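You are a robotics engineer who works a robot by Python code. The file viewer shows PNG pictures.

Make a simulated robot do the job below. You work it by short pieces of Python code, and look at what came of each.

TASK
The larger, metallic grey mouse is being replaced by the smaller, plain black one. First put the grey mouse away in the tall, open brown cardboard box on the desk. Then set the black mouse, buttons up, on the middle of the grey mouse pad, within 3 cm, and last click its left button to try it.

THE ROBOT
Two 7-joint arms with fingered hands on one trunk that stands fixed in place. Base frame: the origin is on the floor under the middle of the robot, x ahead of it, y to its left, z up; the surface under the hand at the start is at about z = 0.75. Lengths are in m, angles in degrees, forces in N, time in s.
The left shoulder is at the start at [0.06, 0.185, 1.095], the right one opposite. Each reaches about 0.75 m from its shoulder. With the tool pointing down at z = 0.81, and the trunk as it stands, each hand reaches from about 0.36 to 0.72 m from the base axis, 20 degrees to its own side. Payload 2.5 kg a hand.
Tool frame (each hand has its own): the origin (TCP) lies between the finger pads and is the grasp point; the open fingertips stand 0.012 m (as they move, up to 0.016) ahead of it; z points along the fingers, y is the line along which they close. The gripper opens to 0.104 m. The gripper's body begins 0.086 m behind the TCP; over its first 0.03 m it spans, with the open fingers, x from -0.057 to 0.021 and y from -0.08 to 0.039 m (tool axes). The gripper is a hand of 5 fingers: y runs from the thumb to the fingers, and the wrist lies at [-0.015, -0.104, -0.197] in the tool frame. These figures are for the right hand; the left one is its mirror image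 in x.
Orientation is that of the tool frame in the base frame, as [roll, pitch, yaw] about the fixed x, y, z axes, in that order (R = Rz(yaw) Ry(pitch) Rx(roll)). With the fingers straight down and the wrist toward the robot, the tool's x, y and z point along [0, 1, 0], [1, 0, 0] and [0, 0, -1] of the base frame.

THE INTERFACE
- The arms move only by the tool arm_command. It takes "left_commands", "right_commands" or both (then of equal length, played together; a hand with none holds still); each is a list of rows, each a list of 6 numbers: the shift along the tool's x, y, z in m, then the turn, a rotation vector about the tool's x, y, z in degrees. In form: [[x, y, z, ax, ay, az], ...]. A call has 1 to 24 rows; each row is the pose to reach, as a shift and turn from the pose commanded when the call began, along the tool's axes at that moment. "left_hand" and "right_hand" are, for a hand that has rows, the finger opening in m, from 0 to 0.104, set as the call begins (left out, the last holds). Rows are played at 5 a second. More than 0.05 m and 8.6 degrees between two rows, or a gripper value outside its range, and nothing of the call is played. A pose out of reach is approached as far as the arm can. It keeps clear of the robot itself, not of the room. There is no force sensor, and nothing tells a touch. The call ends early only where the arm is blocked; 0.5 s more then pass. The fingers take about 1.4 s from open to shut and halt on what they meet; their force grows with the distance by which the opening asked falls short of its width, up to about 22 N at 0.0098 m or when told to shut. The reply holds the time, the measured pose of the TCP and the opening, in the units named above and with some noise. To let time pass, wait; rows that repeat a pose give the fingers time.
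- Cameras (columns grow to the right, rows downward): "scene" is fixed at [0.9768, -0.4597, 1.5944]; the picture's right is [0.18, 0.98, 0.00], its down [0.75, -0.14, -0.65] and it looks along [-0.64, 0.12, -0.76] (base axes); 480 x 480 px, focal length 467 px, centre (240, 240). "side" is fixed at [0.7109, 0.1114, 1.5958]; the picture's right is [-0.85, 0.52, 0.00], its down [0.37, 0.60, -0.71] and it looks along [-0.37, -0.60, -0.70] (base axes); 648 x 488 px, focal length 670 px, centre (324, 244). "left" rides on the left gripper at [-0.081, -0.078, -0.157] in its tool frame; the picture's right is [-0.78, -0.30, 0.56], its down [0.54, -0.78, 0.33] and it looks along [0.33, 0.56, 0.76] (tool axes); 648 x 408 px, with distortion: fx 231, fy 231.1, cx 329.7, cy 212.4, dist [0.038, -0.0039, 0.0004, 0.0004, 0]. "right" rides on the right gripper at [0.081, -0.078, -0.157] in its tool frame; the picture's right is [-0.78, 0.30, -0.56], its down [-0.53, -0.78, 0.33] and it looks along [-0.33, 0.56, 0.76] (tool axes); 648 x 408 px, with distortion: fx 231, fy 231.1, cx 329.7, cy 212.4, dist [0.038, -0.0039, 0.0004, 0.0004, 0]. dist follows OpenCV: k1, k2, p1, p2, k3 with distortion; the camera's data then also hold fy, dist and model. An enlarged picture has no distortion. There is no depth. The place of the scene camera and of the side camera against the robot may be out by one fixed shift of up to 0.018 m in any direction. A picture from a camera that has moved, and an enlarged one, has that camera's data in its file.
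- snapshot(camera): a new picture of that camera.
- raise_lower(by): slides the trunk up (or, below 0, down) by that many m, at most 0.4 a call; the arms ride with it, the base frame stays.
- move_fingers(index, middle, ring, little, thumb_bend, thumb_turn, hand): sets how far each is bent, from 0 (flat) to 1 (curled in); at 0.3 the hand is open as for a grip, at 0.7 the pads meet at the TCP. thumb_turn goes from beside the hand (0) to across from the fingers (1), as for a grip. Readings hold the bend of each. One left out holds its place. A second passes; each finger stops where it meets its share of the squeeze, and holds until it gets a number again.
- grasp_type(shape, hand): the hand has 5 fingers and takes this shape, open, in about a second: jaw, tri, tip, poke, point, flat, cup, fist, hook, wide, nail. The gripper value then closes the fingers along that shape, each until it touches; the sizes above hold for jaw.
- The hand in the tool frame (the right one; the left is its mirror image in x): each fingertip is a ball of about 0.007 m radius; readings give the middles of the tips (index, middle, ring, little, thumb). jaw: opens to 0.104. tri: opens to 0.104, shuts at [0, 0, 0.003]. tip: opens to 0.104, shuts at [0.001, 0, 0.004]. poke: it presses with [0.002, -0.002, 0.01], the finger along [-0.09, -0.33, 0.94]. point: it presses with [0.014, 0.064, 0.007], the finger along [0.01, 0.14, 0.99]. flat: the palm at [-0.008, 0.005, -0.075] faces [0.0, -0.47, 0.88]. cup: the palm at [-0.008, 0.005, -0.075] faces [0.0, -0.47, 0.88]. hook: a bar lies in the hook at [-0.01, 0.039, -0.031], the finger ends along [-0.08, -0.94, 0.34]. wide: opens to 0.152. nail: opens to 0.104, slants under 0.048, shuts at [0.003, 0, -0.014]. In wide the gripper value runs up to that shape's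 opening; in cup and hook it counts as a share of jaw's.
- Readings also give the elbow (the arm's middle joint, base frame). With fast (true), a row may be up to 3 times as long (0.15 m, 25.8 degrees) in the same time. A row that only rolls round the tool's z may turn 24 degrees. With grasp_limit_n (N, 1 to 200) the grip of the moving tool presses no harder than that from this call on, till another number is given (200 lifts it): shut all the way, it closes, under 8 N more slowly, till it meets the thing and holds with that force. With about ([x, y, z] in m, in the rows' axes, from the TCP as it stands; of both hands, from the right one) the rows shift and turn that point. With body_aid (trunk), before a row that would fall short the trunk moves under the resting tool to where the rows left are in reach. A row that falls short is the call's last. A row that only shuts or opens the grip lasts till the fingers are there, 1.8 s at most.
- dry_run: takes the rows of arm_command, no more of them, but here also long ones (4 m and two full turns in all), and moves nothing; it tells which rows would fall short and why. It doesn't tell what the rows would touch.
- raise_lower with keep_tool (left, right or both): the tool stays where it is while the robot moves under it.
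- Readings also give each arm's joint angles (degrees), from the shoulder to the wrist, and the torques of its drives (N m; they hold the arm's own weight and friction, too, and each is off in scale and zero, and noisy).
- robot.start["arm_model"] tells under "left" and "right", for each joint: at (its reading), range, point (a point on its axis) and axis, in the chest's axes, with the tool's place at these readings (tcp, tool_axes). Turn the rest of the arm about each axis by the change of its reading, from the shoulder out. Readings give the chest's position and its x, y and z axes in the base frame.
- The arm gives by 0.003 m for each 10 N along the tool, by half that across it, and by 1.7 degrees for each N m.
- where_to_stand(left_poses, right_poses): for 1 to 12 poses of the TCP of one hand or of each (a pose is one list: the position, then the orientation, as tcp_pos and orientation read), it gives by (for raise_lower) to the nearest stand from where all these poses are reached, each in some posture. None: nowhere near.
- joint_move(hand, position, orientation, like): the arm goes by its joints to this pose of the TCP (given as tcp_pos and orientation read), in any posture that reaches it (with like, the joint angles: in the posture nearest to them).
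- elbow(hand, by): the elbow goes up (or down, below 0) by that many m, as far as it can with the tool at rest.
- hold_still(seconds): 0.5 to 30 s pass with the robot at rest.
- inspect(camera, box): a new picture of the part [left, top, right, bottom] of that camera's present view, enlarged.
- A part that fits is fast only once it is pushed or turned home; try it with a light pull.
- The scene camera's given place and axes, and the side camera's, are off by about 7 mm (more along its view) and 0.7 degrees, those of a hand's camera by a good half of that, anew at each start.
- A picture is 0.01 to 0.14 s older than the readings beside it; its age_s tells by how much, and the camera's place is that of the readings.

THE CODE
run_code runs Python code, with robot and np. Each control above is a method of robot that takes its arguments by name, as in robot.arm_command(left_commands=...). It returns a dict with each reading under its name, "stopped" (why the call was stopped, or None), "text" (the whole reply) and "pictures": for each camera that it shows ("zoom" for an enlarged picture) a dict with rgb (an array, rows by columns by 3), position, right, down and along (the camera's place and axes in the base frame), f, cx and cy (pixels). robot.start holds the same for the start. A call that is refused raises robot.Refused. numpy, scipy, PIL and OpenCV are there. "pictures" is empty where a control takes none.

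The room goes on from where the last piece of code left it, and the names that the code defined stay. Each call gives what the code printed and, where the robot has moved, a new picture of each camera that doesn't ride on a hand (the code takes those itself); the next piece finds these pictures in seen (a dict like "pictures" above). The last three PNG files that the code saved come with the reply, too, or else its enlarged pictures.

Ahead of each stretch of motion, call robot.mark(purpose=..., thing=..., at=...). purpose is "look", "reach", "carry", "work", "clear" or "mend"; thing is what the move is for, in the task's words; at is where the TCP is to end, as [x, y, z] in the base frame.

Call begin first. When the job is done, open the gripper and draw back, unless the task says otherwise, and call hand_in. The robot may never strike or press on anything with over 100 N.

Request:
begin()

```text
The code runs in /workdir/runs/start0.
clock: 0.0
left_tcp_pos: [0.3833, -0.0246, 1.1428]
left_orientation: [-179.9, -0.1, 90.0]
left_grip_width: 0.1036
left_shape: jaw
left_bend: [0.3, 0.3, 0.3, 0.3, 0.3, 0.97]
left_fingertips: [[-0.0062, 0.0579, 0.0025], [0.0111, 0.0588, 0.0038], [0.0274, 0.0601, -0.0005], [0.0434, 0.057, -0.0191], [-0.0002, -0.0589, 0.002]]
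left_joint angles: [136.5, 16.1, -87.3, 96.9, 99.7, -94.1, 81.5]
left_joint torques: [4.86, 0.75, 3.55, -3.16, -0.68, 0.25, 0.21]
left_elbow: [0.24, 0.24, 1.2899]
right_tcp_pos: [0.2909, -0.3239, 1.1058]
right_orientation: [-179.9, -0.2, 90.0]
right_grip_width: 0.1035
right_shape: jaw
right_bend: [0.3, 0.3, 0.3, 0.3, 0.3, 0.97]
right_fingertips: [[0.006, 0.0578, 0.003], [-0.0116, 0.0589, 0.0036], [-0.0284, 0.0595, -0.0001], [-0.0436, 0.0571, -0.0192], [0.0005, -0.0587, 0.0022]]
right_joint angles: [61.0, 101.2, -8.7, 123.1, 107.2, -97.3, 31.0]
right_joint torques: [3.66, 3.63, 4.0, -2.06, -0.51, 0.69, 0.0]
right_elbow: [0.0258, -0.4512, 1.1376]
trunk travel left (down, up): [-0.65, 0.2]
chest position: [0.0031, -0.0025, 1.0941]
chest axes: [[1.0, -0.0002, -0.0023], [0.0002, 1.0, 0.0018], [0.0023, -0.0018, 1.0]]
at 0 s; pictures: scene, side
```

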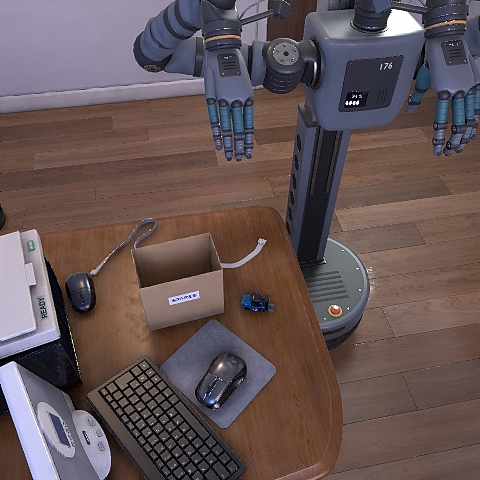

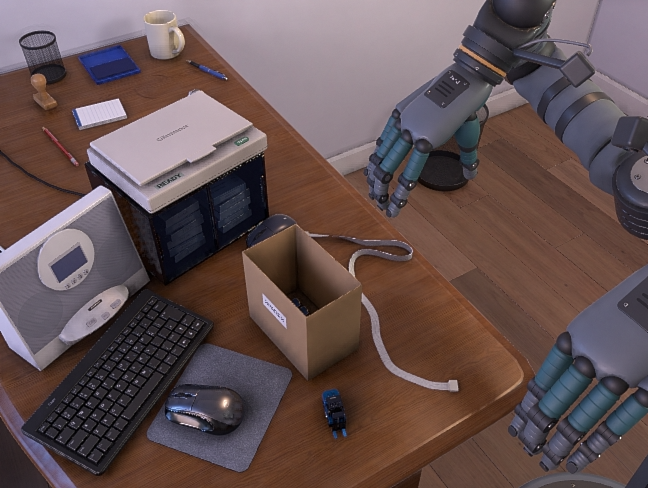

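```python
import numpy as np, cv2
from PIL import Image
print(robot.start.keys())
for k,p in robot.start['pictures'].items():
    print(k,{a:b for a,b in p.items() if a!='rgb'})
print(robot.start['arm_model'])
Z={}
def zoom(cam,box,name):
    r=robot.inspect(camera=cam,box=box)
    p=r['pictures']['zoom']; Z[name]=p
    Image.fromarray(p['rgb']).save(name+'.png')
    print(name,p['rgb'].shape,{a:b for a,b in p.items() if a!='rgb'})
    return p
zoom('scene',[150,310,290,450],'sc_pad')
zoom('scene',[40,230,160,350],'sc_blk')
zoom('side',[135,330,305,480],'sd_pad')
```

```text
dict_keys(['stopped', 'text', 'clock', 'left_tcp_pos', 'left_orientation', 'left_grip_width', 'left_shape', 'left_bend', 'left_fingertips', 'left_joint angles', 'left_joint torques', 'left_elbow', 'right_tcp_pos', 'right_orientation', 'right_grip_width', 'right_shape', 'right_bend', 'right_fingertips', 'right_joint angles', 'right_joint torques', 'right_elbow', 'trunk travel left (down, up)', 'chest position', 'chest axes', 'pictures', 'arm_model'])
scene {'position': array([ 0.9768, -0.4597,  1.5944]), 'right': array([0.179 , 0.9839, 0.    ]), 'down': array([ 0.7473, -0.1359, -0.6504]), 'along': array([-0.6399,  0.1164, -0.7596]), 'f': 467.3, 'cx': 240.0, 'cy': 240.0, 'age_s': 0.016}
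right {'position': array([ 0.2131, -0.2426,  1.2614]), 'right': array([ 0.2973, -0.7762,  0.5559]), 'down': array([-0.777 , -0.535 , -0.3316]), 'along': array([ 0.5549, -0.3333, -0.7622]), 'f': 231.0, 'cx': 329.7, 'cy': 212.4, 'fy': 231.1, 'dist': array([ 0.038 , -0.0039,  0.0004,  0.0004,  0.    ]), 'model': 'radial', 'age_s': 0.044}
left {'position': array([ 0.3057, -0.1056,  1.2992]), 'right': array([-0.296, -0.776, -0.557]), 'down': array([-0.7775,  0.5345, -0.3315]), 'along': array([ 0.5549,  0.335 , -0.7615]), 'f': 231.0, 'cx': 329.7, 'cy': 212.4, 'fy': 231.1, 'dist': array([ 0.038 , -0.0039,  0.0004,  0.0004,  0.    ]), 'model': 'radial', 'age_s': 0.035}
side {'position': array([0.7109, 0.1114, 1.5958]), 'right': array([-0.8513,  0.5247,  0.    ]), 'down': array([ 0.3696,  0.5996, -0.7099]), 'along': array([-0.3725, -0.6043, -0.7043]), 'f': 670.4, 'cx': 324.0, 'cy': 244.0, 'age_s': 0.044}
{'left': {'at': [136.55, 16.12, -87.32, 96.87, 99.72, -94.09, 81.46], 'range': [[-66.0, 170.0], [-23.0, 147.0], [-147.0, 147.0], [2.0, 144.0], [-164.0, 164.0], [-115.0, 115.0], [-172.0, 172.0]], 'point': [[0.0575, 0.1268, -0.0001], [0.0575, 0.187, -0.0002], [0.1109, 0.2096, 0.0563], [0.2386, 0.2431, 0.193], [0.2583, 0.1659, 0.2197], [0.2715, -0.005, 0.2458], [0.3047, -0.0051, 0.202]], 'axis': [[0.0, -1.0, 0.0018], [-0.7275, 0.0012, 0.6861], [-0.6591, -0.2789, -0.6984], [0.7356, -0.0461, -0.6758], [-0.0763, 0.9857, -0.1503], [-0.7876, -0.152, -0.5971], [-0.6044, 0.0023, 0.7967]], 'slides': [False, False, False, False, False, False, False], 'tcp': [0.3766, -0.0206, 0.0489], 'tool_axes': [[-0.0014, 1.0, -0.004], [1.0, 0.0014, 0.0032], [0.0033, -0.004, -1.0]]}, 'right': {'at': [61.04, 101.2, -8.69, 123.09, 107.2, -97.27, 30.98], 'range': [[-66.0, 170.0], [-23.0, 147.0], [-147.0, 147.0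], [2.0, 144.0], [-164.0, 164.0], [-115.0, 115.0], [-172.0, 172.0]], 'point': [[0.0575, -0.1228, 0.0003], [0.0575, -0.183, 0.0004], [0.0437, -0.2625, 0.0082], [0.0237, -0.4484, 0.0421], [0.0765, -0.4233, 0.1024], [0.1807, -0.3345, 0.2088], [0.214, -0.3347, 0.165]], 'axis': [[0.0, -1.0, 0.0018], [-0.4822, -0.0016, -0.876], [-0.1702, -0.9808, 0.0954], [-0.7766, 0.1931, 0.5996], [0.6011, 0.5121, 0.6136], [0.4098, -0.8566, 0.3135], [0.6045, -0.0023, -0.7966]], 'slides': [False, False, False, False, False, False, False], 'tcp': [0.2858, -0.3201, 0.0119], 'tool_axes': [[0.0002, 1.0, -0.0027], [1.0, -0.0002, 0.0034], [0.0034, -0.0027, -1.0]]}}
sc_pad (480, 480, 3) {'position': array([ 0.9768, -0.4597,  1.5944]), 'right': array([0.179 , 0.9839, 0.    ]), 'down': array([ 0.7473, -0.1359, -0.6504]), 'along': array([-0.6399,  0.1164, -0.7596]), 'f': 1602.2, 'cx': 308.6, 'cy': -240.0, 'age_s': 0.016}
sc_blk (480, 480, 3) {'position': array([ 0.9768, -0.4597,  1.5944]), 'right': array([0.179 , 0.9839, 0.    ]), 'down': array([ 0.7473, -0.1359, -0.6504]), 'along': array([-0.6399,  0.1164, -0.7596]), 'f': 1869.2, 'cx': 800.0, 'cy': 40.0, 'age_s': 0.016}
sd_pad (488, 648, 3) {'position': array([0.7109, 0.1114, 1.5958]), 'right': array([-0.8513,  0.5247,  0.    ]), 'down': array([ 0.3696,  0.5996, -0.7099]), 'along': array([-0.3725, -0.6043, -0.7043]), 'f': 2181.0, 'cx': 662.3, 'cy': -279.8, 'age_s': 0.044}
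at 0 s; pictures: sc_pad.png, sc_blk.png, sd_pad.png
```

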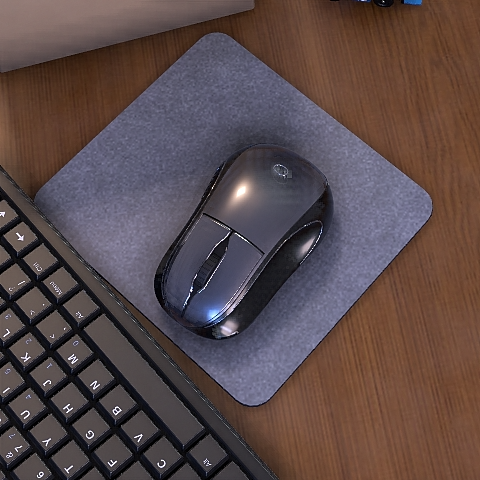

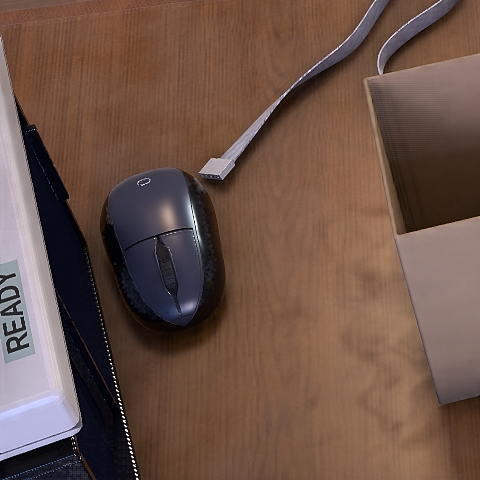

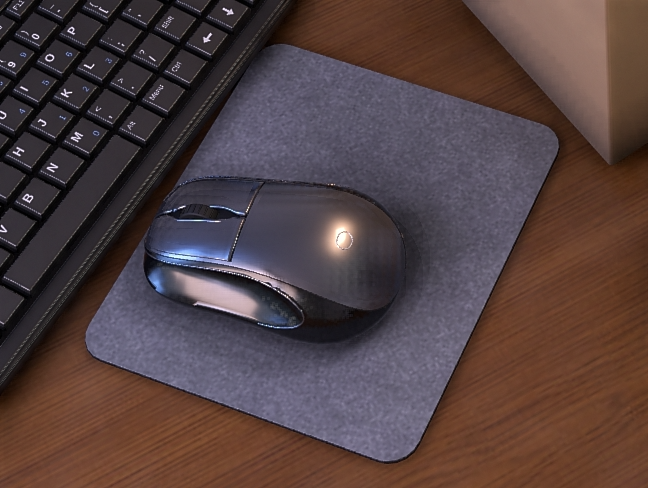

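```python
S=robot.start['pictures']
Image.fromarray(S['right']['rgb']).resize((1296,816),Image.LANCZOS).save('r0.png')
Image.fromarray(S['left']['rgb']).resize((1296,816),Image.LANCZOS).save('l0.png')
zoom('side',[220,195,400,385],'sd_box')
```

```text
sd_box (488, 648, 3) {'position': array([0.7109, 0.1114, 1.5958]), 'right': array([-0.8513,  0.5247,  0.    ]), 'down': array([ 0.3696,  0.5996, -0.7099]), 'along': array([-0.3725, -0.6043, -0.7043]), 'f': 1721.8, 'cx': 360.0, 'cy': 125.9, 'age_s': 0.044}
at 0 s; pictures: r0.png, l0.png, sd_box.png
```

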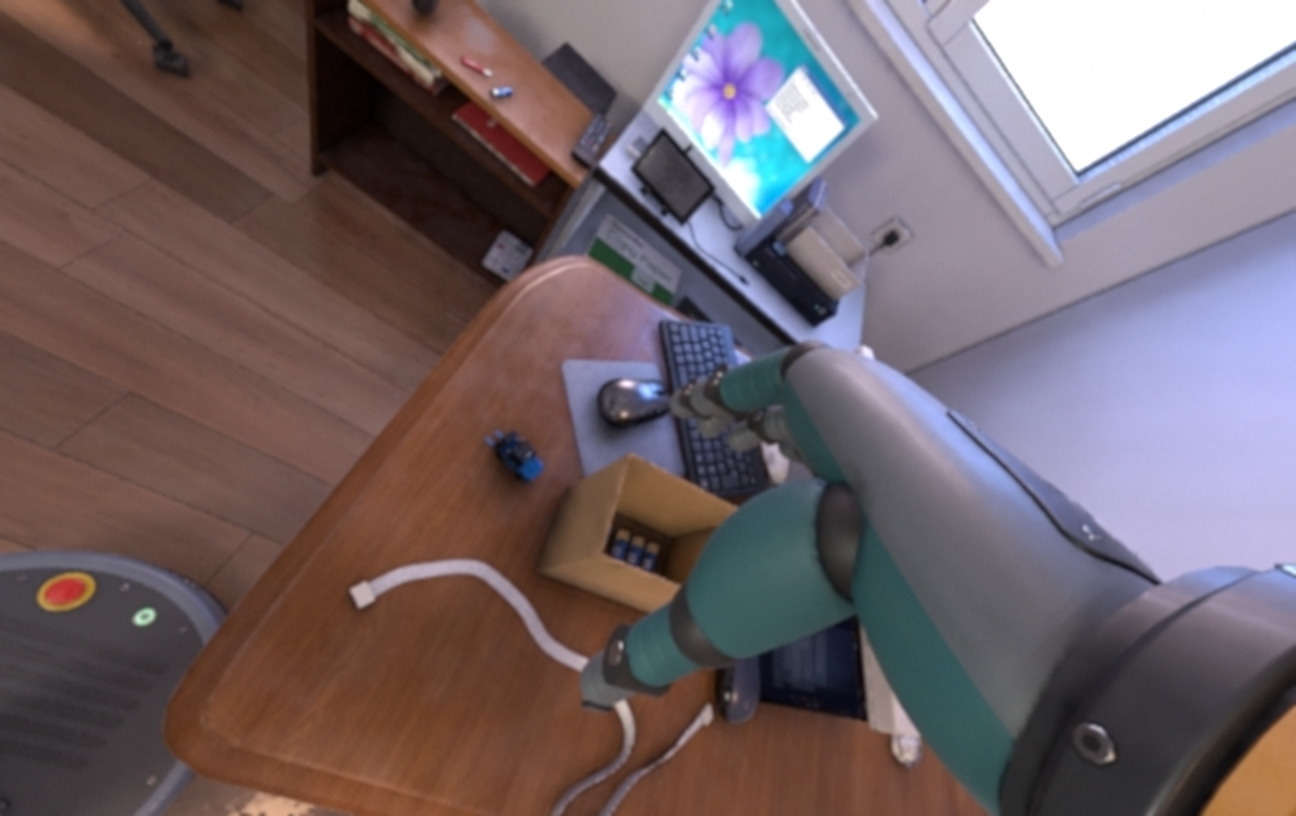

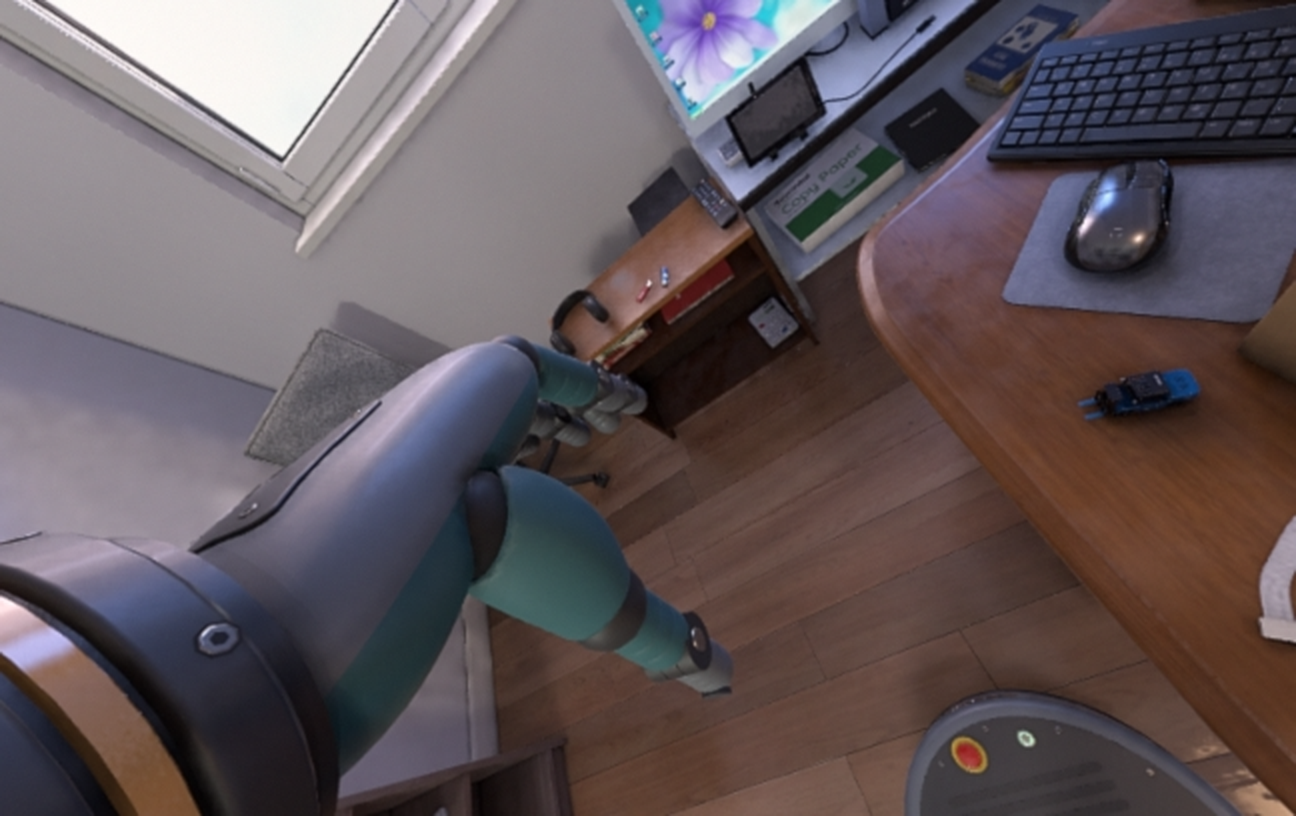

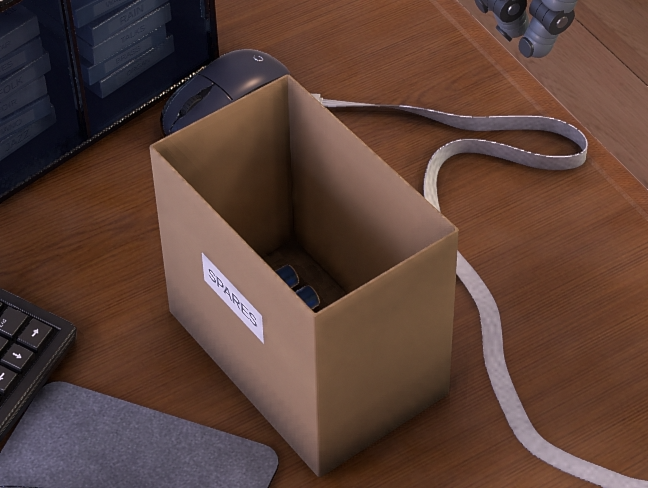

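```python
zoom('scene',[115,215,245,345],'sc_box')
zoom('side',[225,195,333,276],'sd_blk')
zoom('scene',[180,338,265,423],'sc_grey')
```

```text
sc_box (480, 480, 3) {'position': array([ 0.9768, -0.4597,  1.5944]), 'right': array([0.179 , 0.9839, 0.    ]), 'down': array([ 0.7473, -0.1359, -0.6504]), 'along': array([-0.6399,  0.1164, -0.7596]), 'f': 1725.4, 'cx': 461.5, 'cy': 92.3, 'age_s': 0.016}
sd_blk (488, 648, 3) {'position': array([0.7109, 0.1114, 1.5958]), 'right': array([-0.8513,  0.5247,  0.    ]), 'down': array([ 0.3696,  0.5996, -0.7099]), 'along': array([-0.3725, -0.6043, -0.7043]), 'f': 4022.3, 'cx': 594.0, 'cy': 295.0, 'age_s': 0.044}
sc_grey (480, 480, 3) {'position': array([ 0.9768, -0.4597,  1.5944]), 'right': array([0.179 , 0.9839, 0.    ]), 'down': array([ 0.7473, -0.1359, -0.6504]), 'along': array([-0.6399,  0.1164, -0.7596]), 'f': 2638.9, 'cx': 338.8, 'cy': -553.4, 'age_s': 0.016}
at 0 s; pictures: sc_box.png, sd_blk.png, sc_grey.png
```

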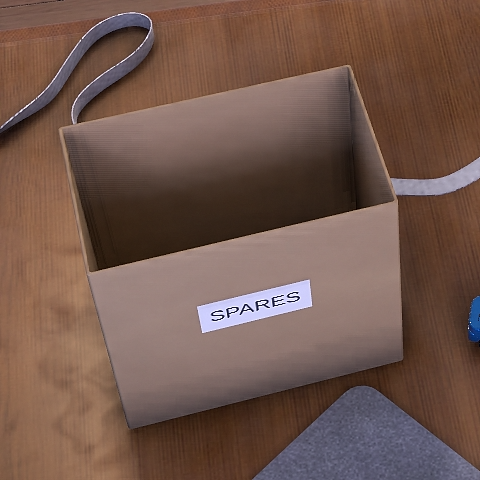

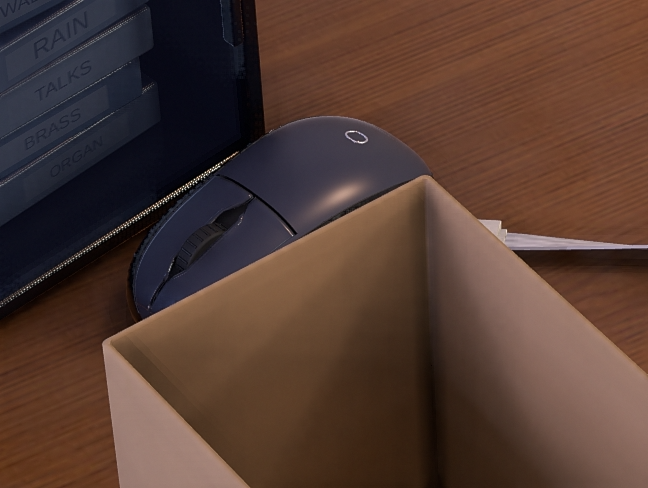

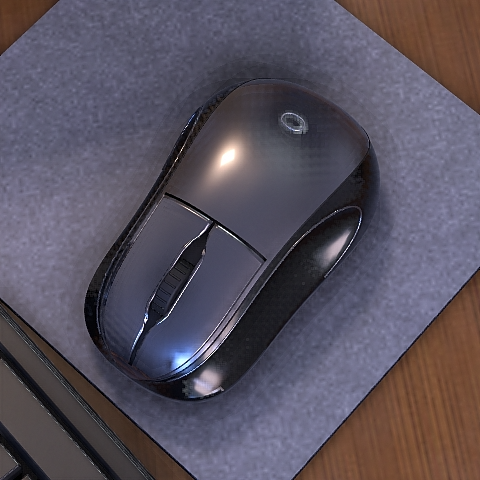

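```python
def ray(p,u,v):
    if 'dist' in p and p.get('dist') is not None:
        K=np.array([[p['f'],0,p['cx']],[0,p.get('fy',p['f']),p['cy']],[0,0,1]])
        x,y=cv2.undistortPoints(np.array([[[u,v]]],float),K,np.array(p['dist'],float))[0,0]
    else:
        x=(u-p['cx'])/p['f']; y=(v-p['cy'])/p['f']
    d=p['along']+x*p['right']+y*p['down']
    return np.array(p['position'],float),d/np.linalg.norm(d)
def tri(*obs):
    A=np.zeros((3,3));b=np.zeros(3);rs=[]
    for p,u,v in obs:
        o,d=ray(p,u,v);M=np.eye(3)-np.outer(d,d);A+=M;b+=M@o;rs.append((o,M))
    X=np.linalg.solve(A,b)
    return X,[round(float(np.linalg.norm(M@(X-o))),4) for o,M in rs]
def onz(p,u,v,z):
    o,d=ray(p,u,v);return o+d*(z-o[2])/d[2]
def proj(p,X):
    X=np.array(X,float)-p['position'];c=np.array([X@p['right'],X@p['down'],X@p['along']])
    x,y=c[0]/c[2],c[1]/c[2]
    if 'dist' in p and p.get('dist') is not None:
        k=p['dist'];r2=x*x+y*y;s=1+k[0]*r2+k[1]*r2*r2
        x,y=x*s+2*k[2]*x*y+k[3]*(r2+2*x*x),y*s+k[2]*(r2+2*y*y)+2*k[3]*x*y
    return np.array([p['f']*x+p['cx'],p.get('fy',p['f'])*y+p['cy']])
np.set_printoptions(precision=4,suppress=True)
a,b=Z['sc_box'],Z['sd_box']
for n,s,t in [('A',(59,128),(288,75)),('B',(349,65),(458,229)),('C',(396,201),(315,313)),('D',(88,273),(150,146)),("C'",(403,359),(319,476)),("D'",(129,429),(169,311))]:
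    print(n,*tri((a,*s),(b,*t)))
a,b=Z['sc_pad'],Z['sd_pad']
for n,s,t in [('p1',(217,32),(556,132)),('p2',(432,208),(403,460)),('p3',(254,406),(87,349)),('p4',(34,198),(274,45)),('logo',(282,171),(344,240)),('seam mid',(232,230),(247,215)),('seamL',(263,254),(231,261)),('seamR',(203,213),(265,182)),('wheel',(206,272),(200,210))]:
    print(n,*tri((a,*s),(b,*t)))
a,b=Z['sc_blk'],Z['sd_blk']
for n,s,t in [('logo',(143,182),(356,137)),('seam mid',(157,236),(253,196)),('seamR',(125,249),(217,175)),('wheel front',(181,313),(149,308))]:
    print(n,*tri((a,*s),(b,*t)))
```

```text
A [ 0.345  -0.5705  0.8678] [0.0045, 0.0045]
B [ 0.3284 -0.4085  0.8694] [0.0052, 0.0052]
C [ 0.4285 -0.3976  0.8709] [0.0054, 0.0054]
D [ 0.4458 -0.5586  0.8696] [0.0045, 0.0045]
C' [ 0.429  -0.3981  0.716 ] [0.0056, 0.0056]
D' [ 0.4462 -0.5608  0.7136] [0.005, 0.005]
p1 [ 0.4439 -0.4245  0.7197] [0.0063, 0.0063]
p2 [ 0.5804 -0.3176  0.7139] [0.0062, 0.0062]
p3 [ 0.6754 -0.4375  0.7156] [0.0051, 0.0051]
p4 [ 0.5353 -0.5453  0.717 ] [0.0048, 0.0048]
logo [ 0.5621 -0.4027  0.7553] [0.0059, 0.0059]
seam mid [ 0.5932 -0.4357  0.7574] [0.0055, 0.0055]
seamL [ 0.608  -0.4209  0.753 ] [0.0054, 0.0054]
seamR [ 0.5786 -0.45    0.7533] [0.0054, 0.0054]
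wheel [ 0.61   -0.4534  0.7498] [0.0066, 0.0066]
logo [ 0.2916 -0.7142  0.7436] [0.0048, 0.0048]
seam mid [ 0.3334 -0.7039  0.7473] [0.0048, 0.0048]
seamR [ 0.3366 -0.7218  0.7436] [0.0046, 0.0046]
wheel front [ 0.3757 -0.6935  0.7307] [0.0042, 0.0042]
at 0 s; pictures: none, as the robot has not moved
```

```python
zoom('left',[490,40,648,230],'l_pad')
zoom('right',[230,150,400,320],'r_pad')
zoom('right',[310,280,450,400],'r_blk')
```

```text
l_pad (411, 648, 3) {'position': array([ 0.3057, -0.1056,  1.2992]), 'right': array([-0.296, -0.776, -0.557]), 'down': array([-0.7775,  0.5345, -0.3315]), 'along': array([ 0.5549,  0.335 , -0.7615]), 'f': 515.0, 'cx': -82.9, 'cy': 372.0, 'age_s': 0.035}
r_pad (411, 648, 3) {'position': array([ 0.2131, -0.2426,  1.2614]), 'right': array([ 0.2973, -0.7762,  0.5559]), 'down': array([-0.777 , -0.535 , -0.3316]), 'along': array([ 0.5549, -0.3333, -0.7622]), 'f': 561.8, 'cx': 359.2, 'cy': 151.2, 'age_s': 0.044}
r_blk (411, 648, 3) {'position': array([ 0.2131, -0.2426,  1.2614]), 'right': array([ 0.2973, -0.7762,  0.5559]), 'down': array([-0.777 , -0.535 , -0.3316]), 'along': array([ 0.5549, -0.3333, -0.7622]), 'f': 813.6, 'cx': 149.5, 'cy': -234.7, 'age_s': 0.044}
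at 0 s; pictures: l_pad.png, r_pad.png, r_blk.png
```

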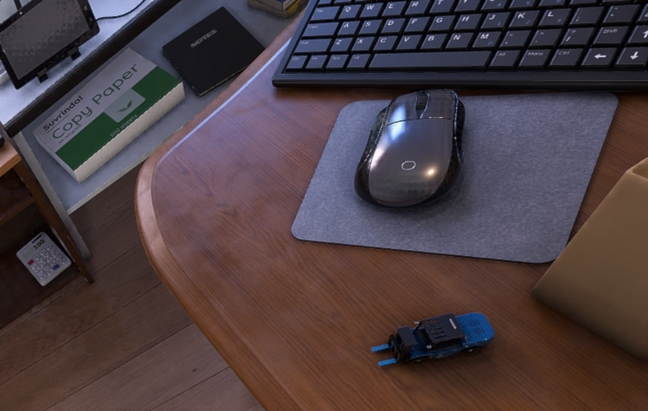

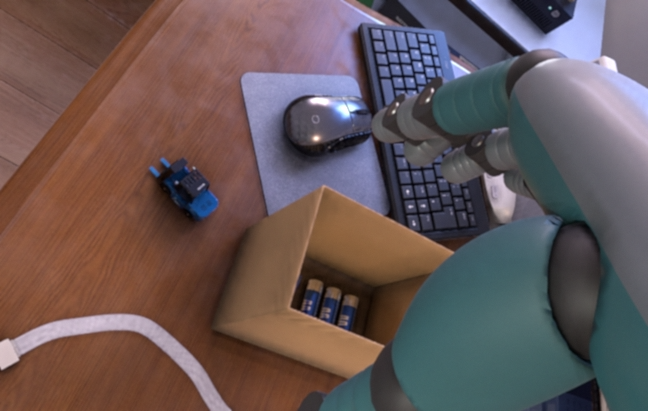

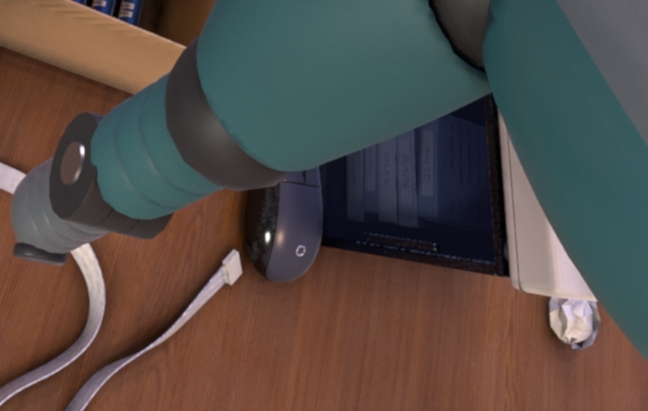

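```python
zoom('side',[350,40,540,230],'sd_rh')
zoom('scene',[170,40,295,165],'sc_rh')
zoom('side',[490,270,648,488],'sd_lh')
from scipy.spatial.transform import Rotation as Rot
def Rm(o): return Rot.from_euler('xyz',o,degrees=True).as_matrix()
st=robot.start
for h,ns in (('right',['sd_rh','sc_rh']),('left',['sd_lh'])):
    R=Rm(st[h+'_orientation']);t=np.array(st[h+'_tcp_pos'])
    for n in ns:
        im=Z[n]['rgb'].copy()
        im=cv2.resize(im,None,fx=2,fy=2,interpolation=cv2.INTER_CUBIC)
        for f in st[h+'_fingertips']:
            X=t+R@np.array(f);uv=proj(Z[n],X)*2
            r=0.007*Z[n]['f']/((X-Z[n]['position'])@Z[n]['along'])*2
            cv2.circle(im,tuple(np.round(uv).astype(int)),int(r),(255,255,0),1)
        Image.fromarray(im).save(n+'.png')
```

```text
sd_rh (488, 648, 3) {'position': array([0.7109, 0.1114, 1.5958]), 'right': array([-0.8513,  0.5247,  0.    ]), 'down': array([ 0.3696,  0.5996, -0.7099]), 'along': array([-0.3725, -0.6043, -0.7043]), 'f': 1721.8, 'cx': 13.2, 'cy': 524.0, 'age_s': 0.044}
sc_rh (480, 480, 3) {'position': array([ 0.9768, -0.4597,  1.5944]), 'right': array([0.179 , 0.9839, 0.    ]), 'down': array([ 0.7473, -0.1359, -0.6504]), 'along': array([-0.6399,  0.1164, -0.7596]), 'f': 1794.5, 'cx': 268.8, 'cy': 768.0, 'age_s': 0.016}
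sd_lh (488, 648, 3) {'position': array([0.7109, 0.1114, 1.5958]), 'right': array([-0.8513,  0.5247,  0.    ]), 'down': array([ 0.3696,  0.5996, -0.7099]), 'along': array([-0.3725, -0.6043, -0.7043]), 'f': 1500.7, 'cx': -77.3, 'cy': -58.2, 'age_s': 0.044}
at 0 s; pictures: sd_rh.png, sc_rh.png, sd_lh.png
```

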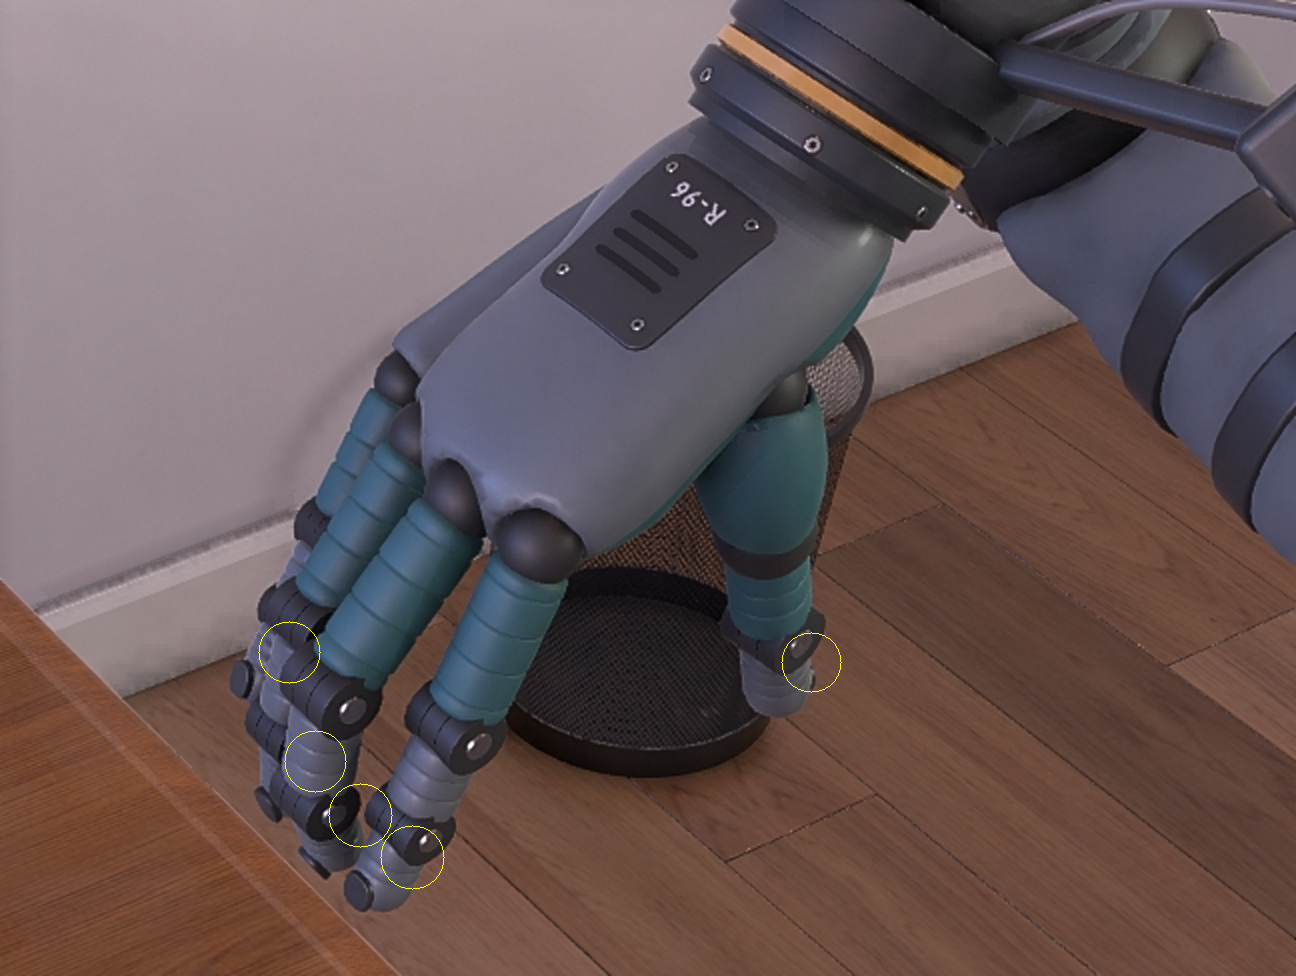

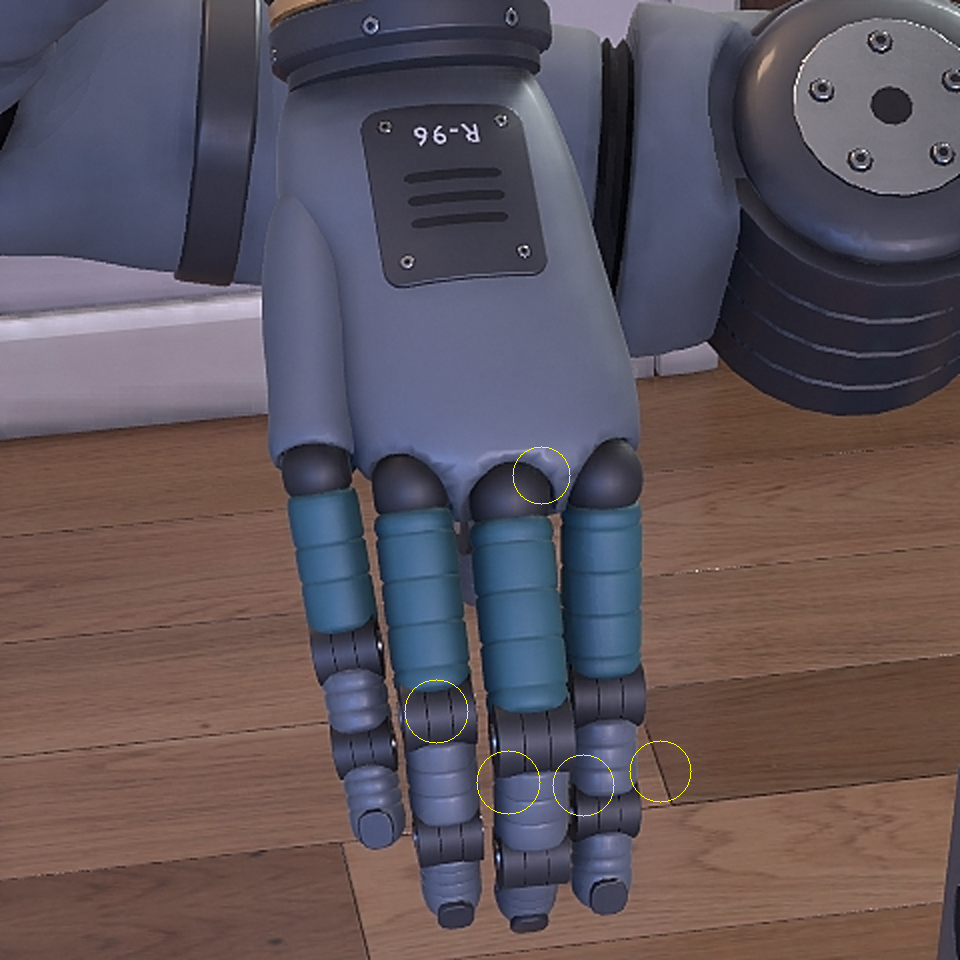

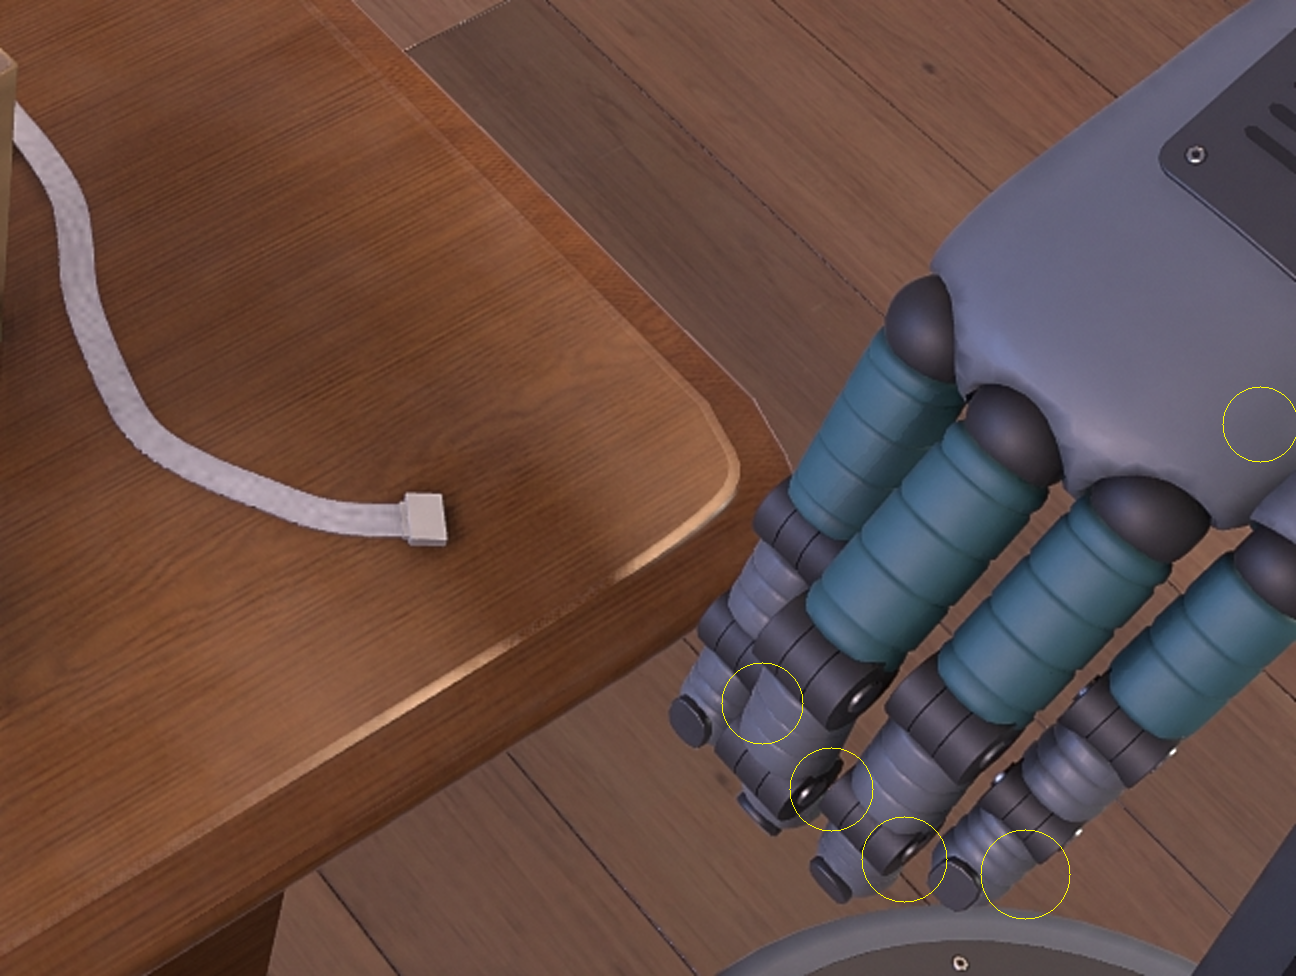

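```python
def zoom2(cam,box,name,s=2):
    r=robot.inspect(camera=cam,box=box)
    p=dict(r['pictures']['zoom'])
    p['rgb']=cv2.resize(p['rgb'],None,fx=s,fy=s,interpolation=cv2.INTER_CUBIC)
    p['f']*=s;p['cx']*=s;p['cy']*=s
    Z[name]=p;Image.fromarray(p['rgb']).save(name+'.png');return p
zoom2('scene',[395,75,480,160],'sc_lh')
zoom2('scene',[200,225,300,325],'sc_toy')
zoom2('side',[290,345,470,460],'sd_toy')
```

```text
at 0 s; pictures: sc_lh.png, sc_toy.png, sd_toy.png
```

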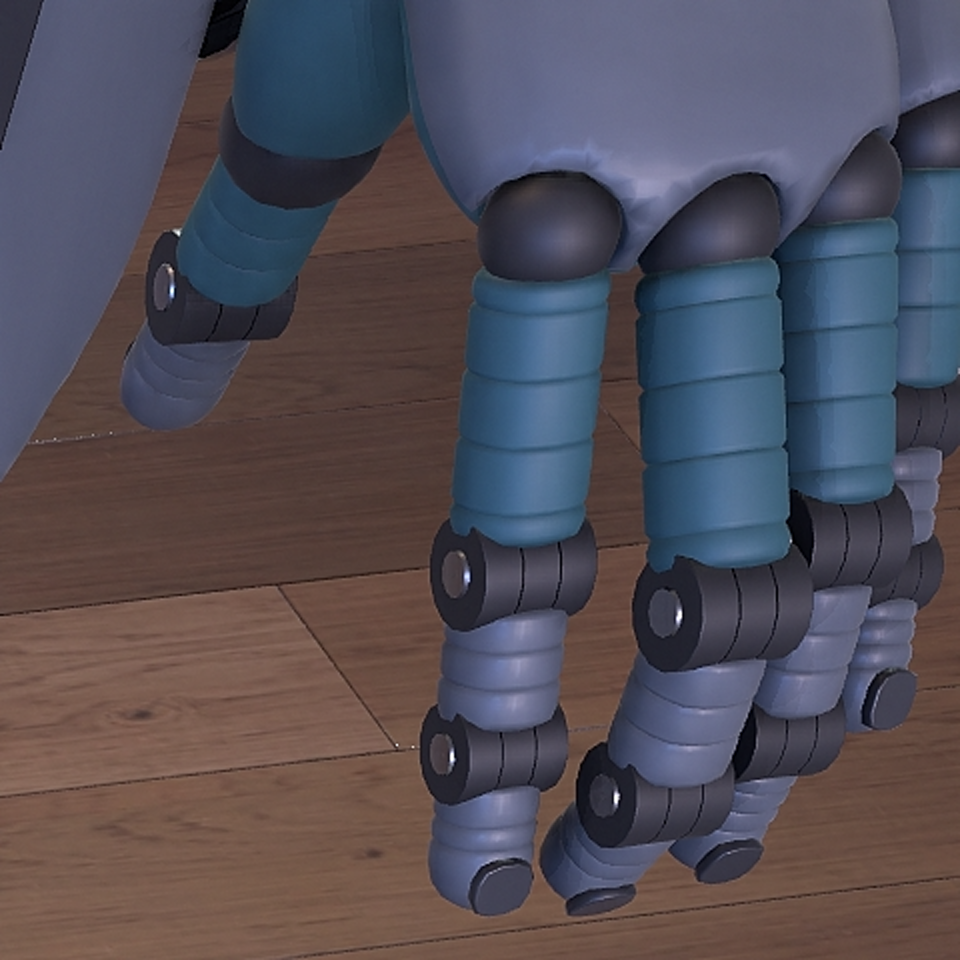

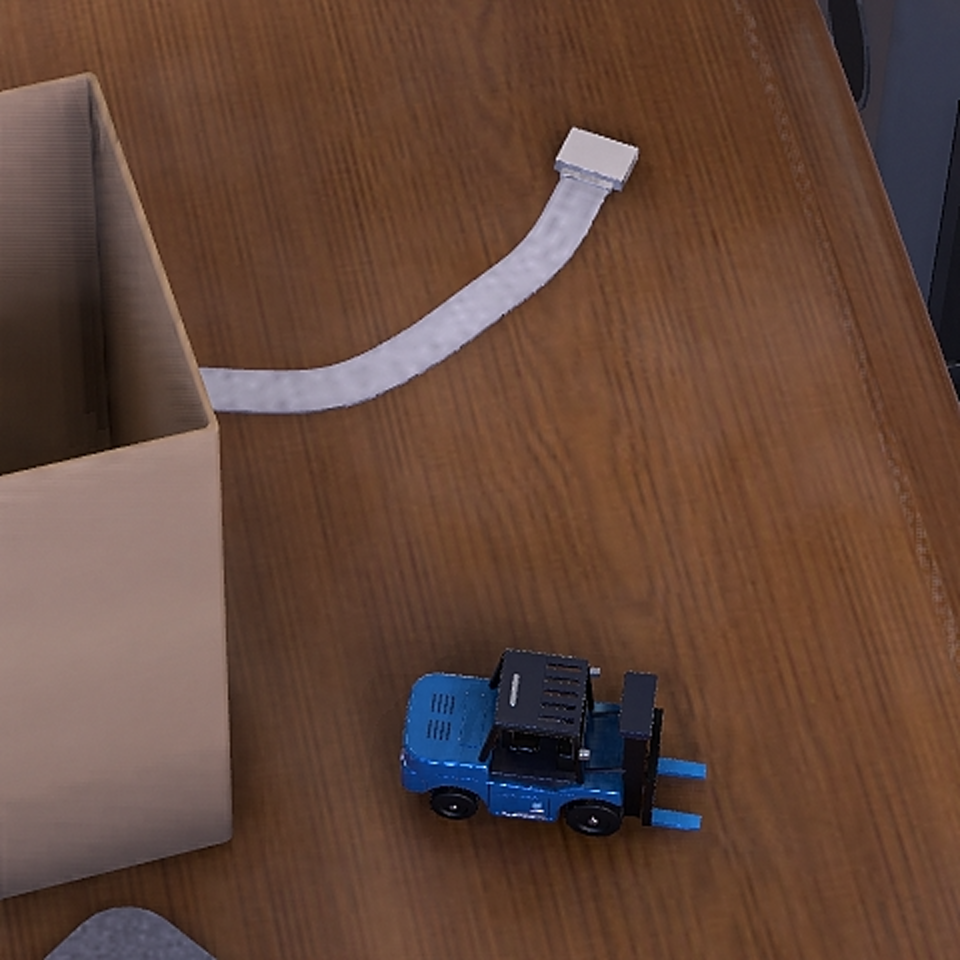

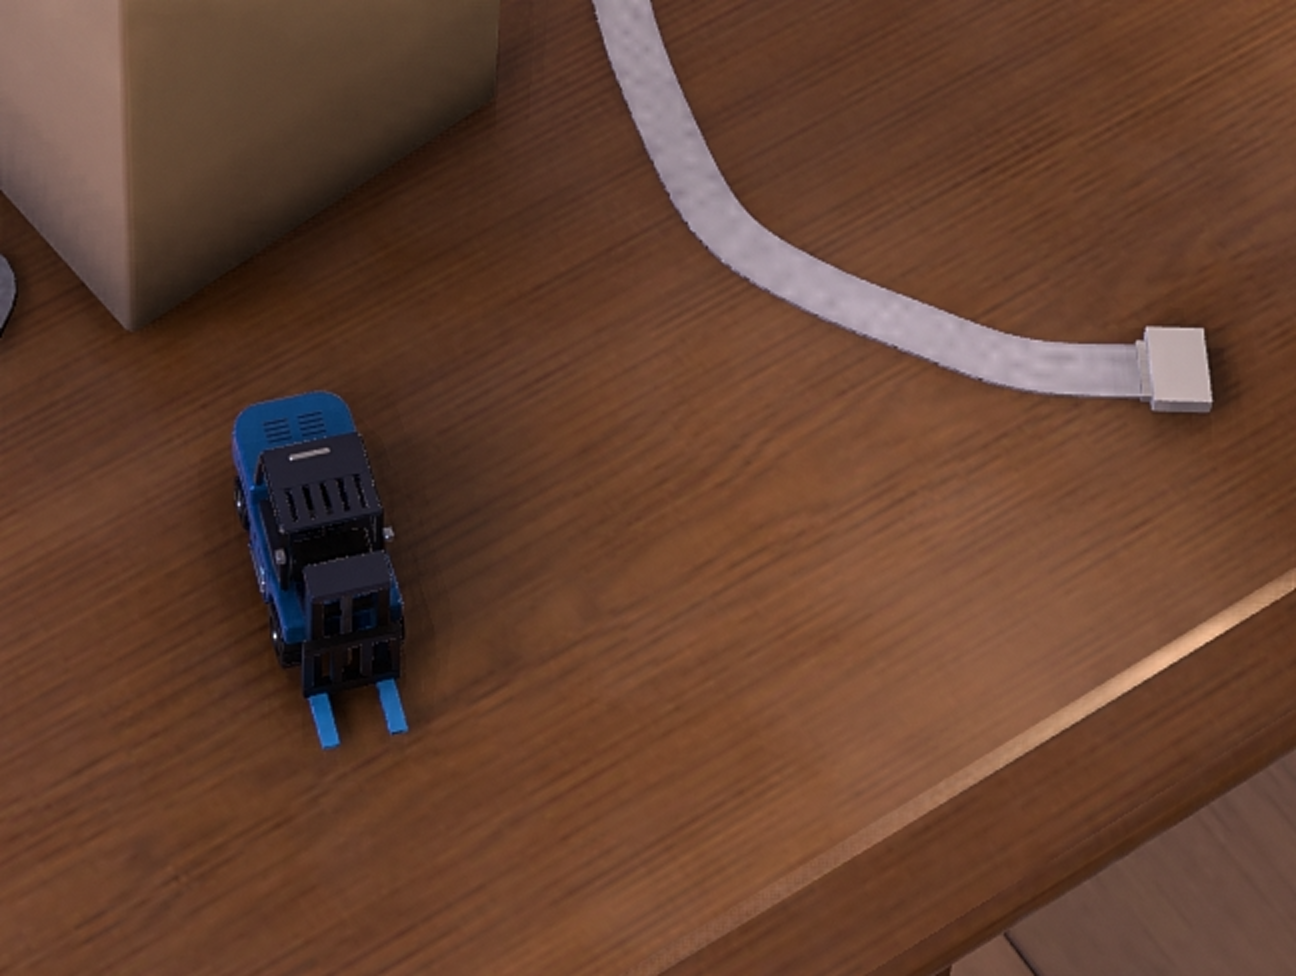

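```python
zoom2('right',[165,190,345,320],'r_toy')
zoom2('left',[495,70,648,220],'l_toy')
zoom2('left',[570,240,648,340],'l_plug')
```

```text
at 0 s; pictures: r_toy.png, l_toy.png, l_plug.png
```

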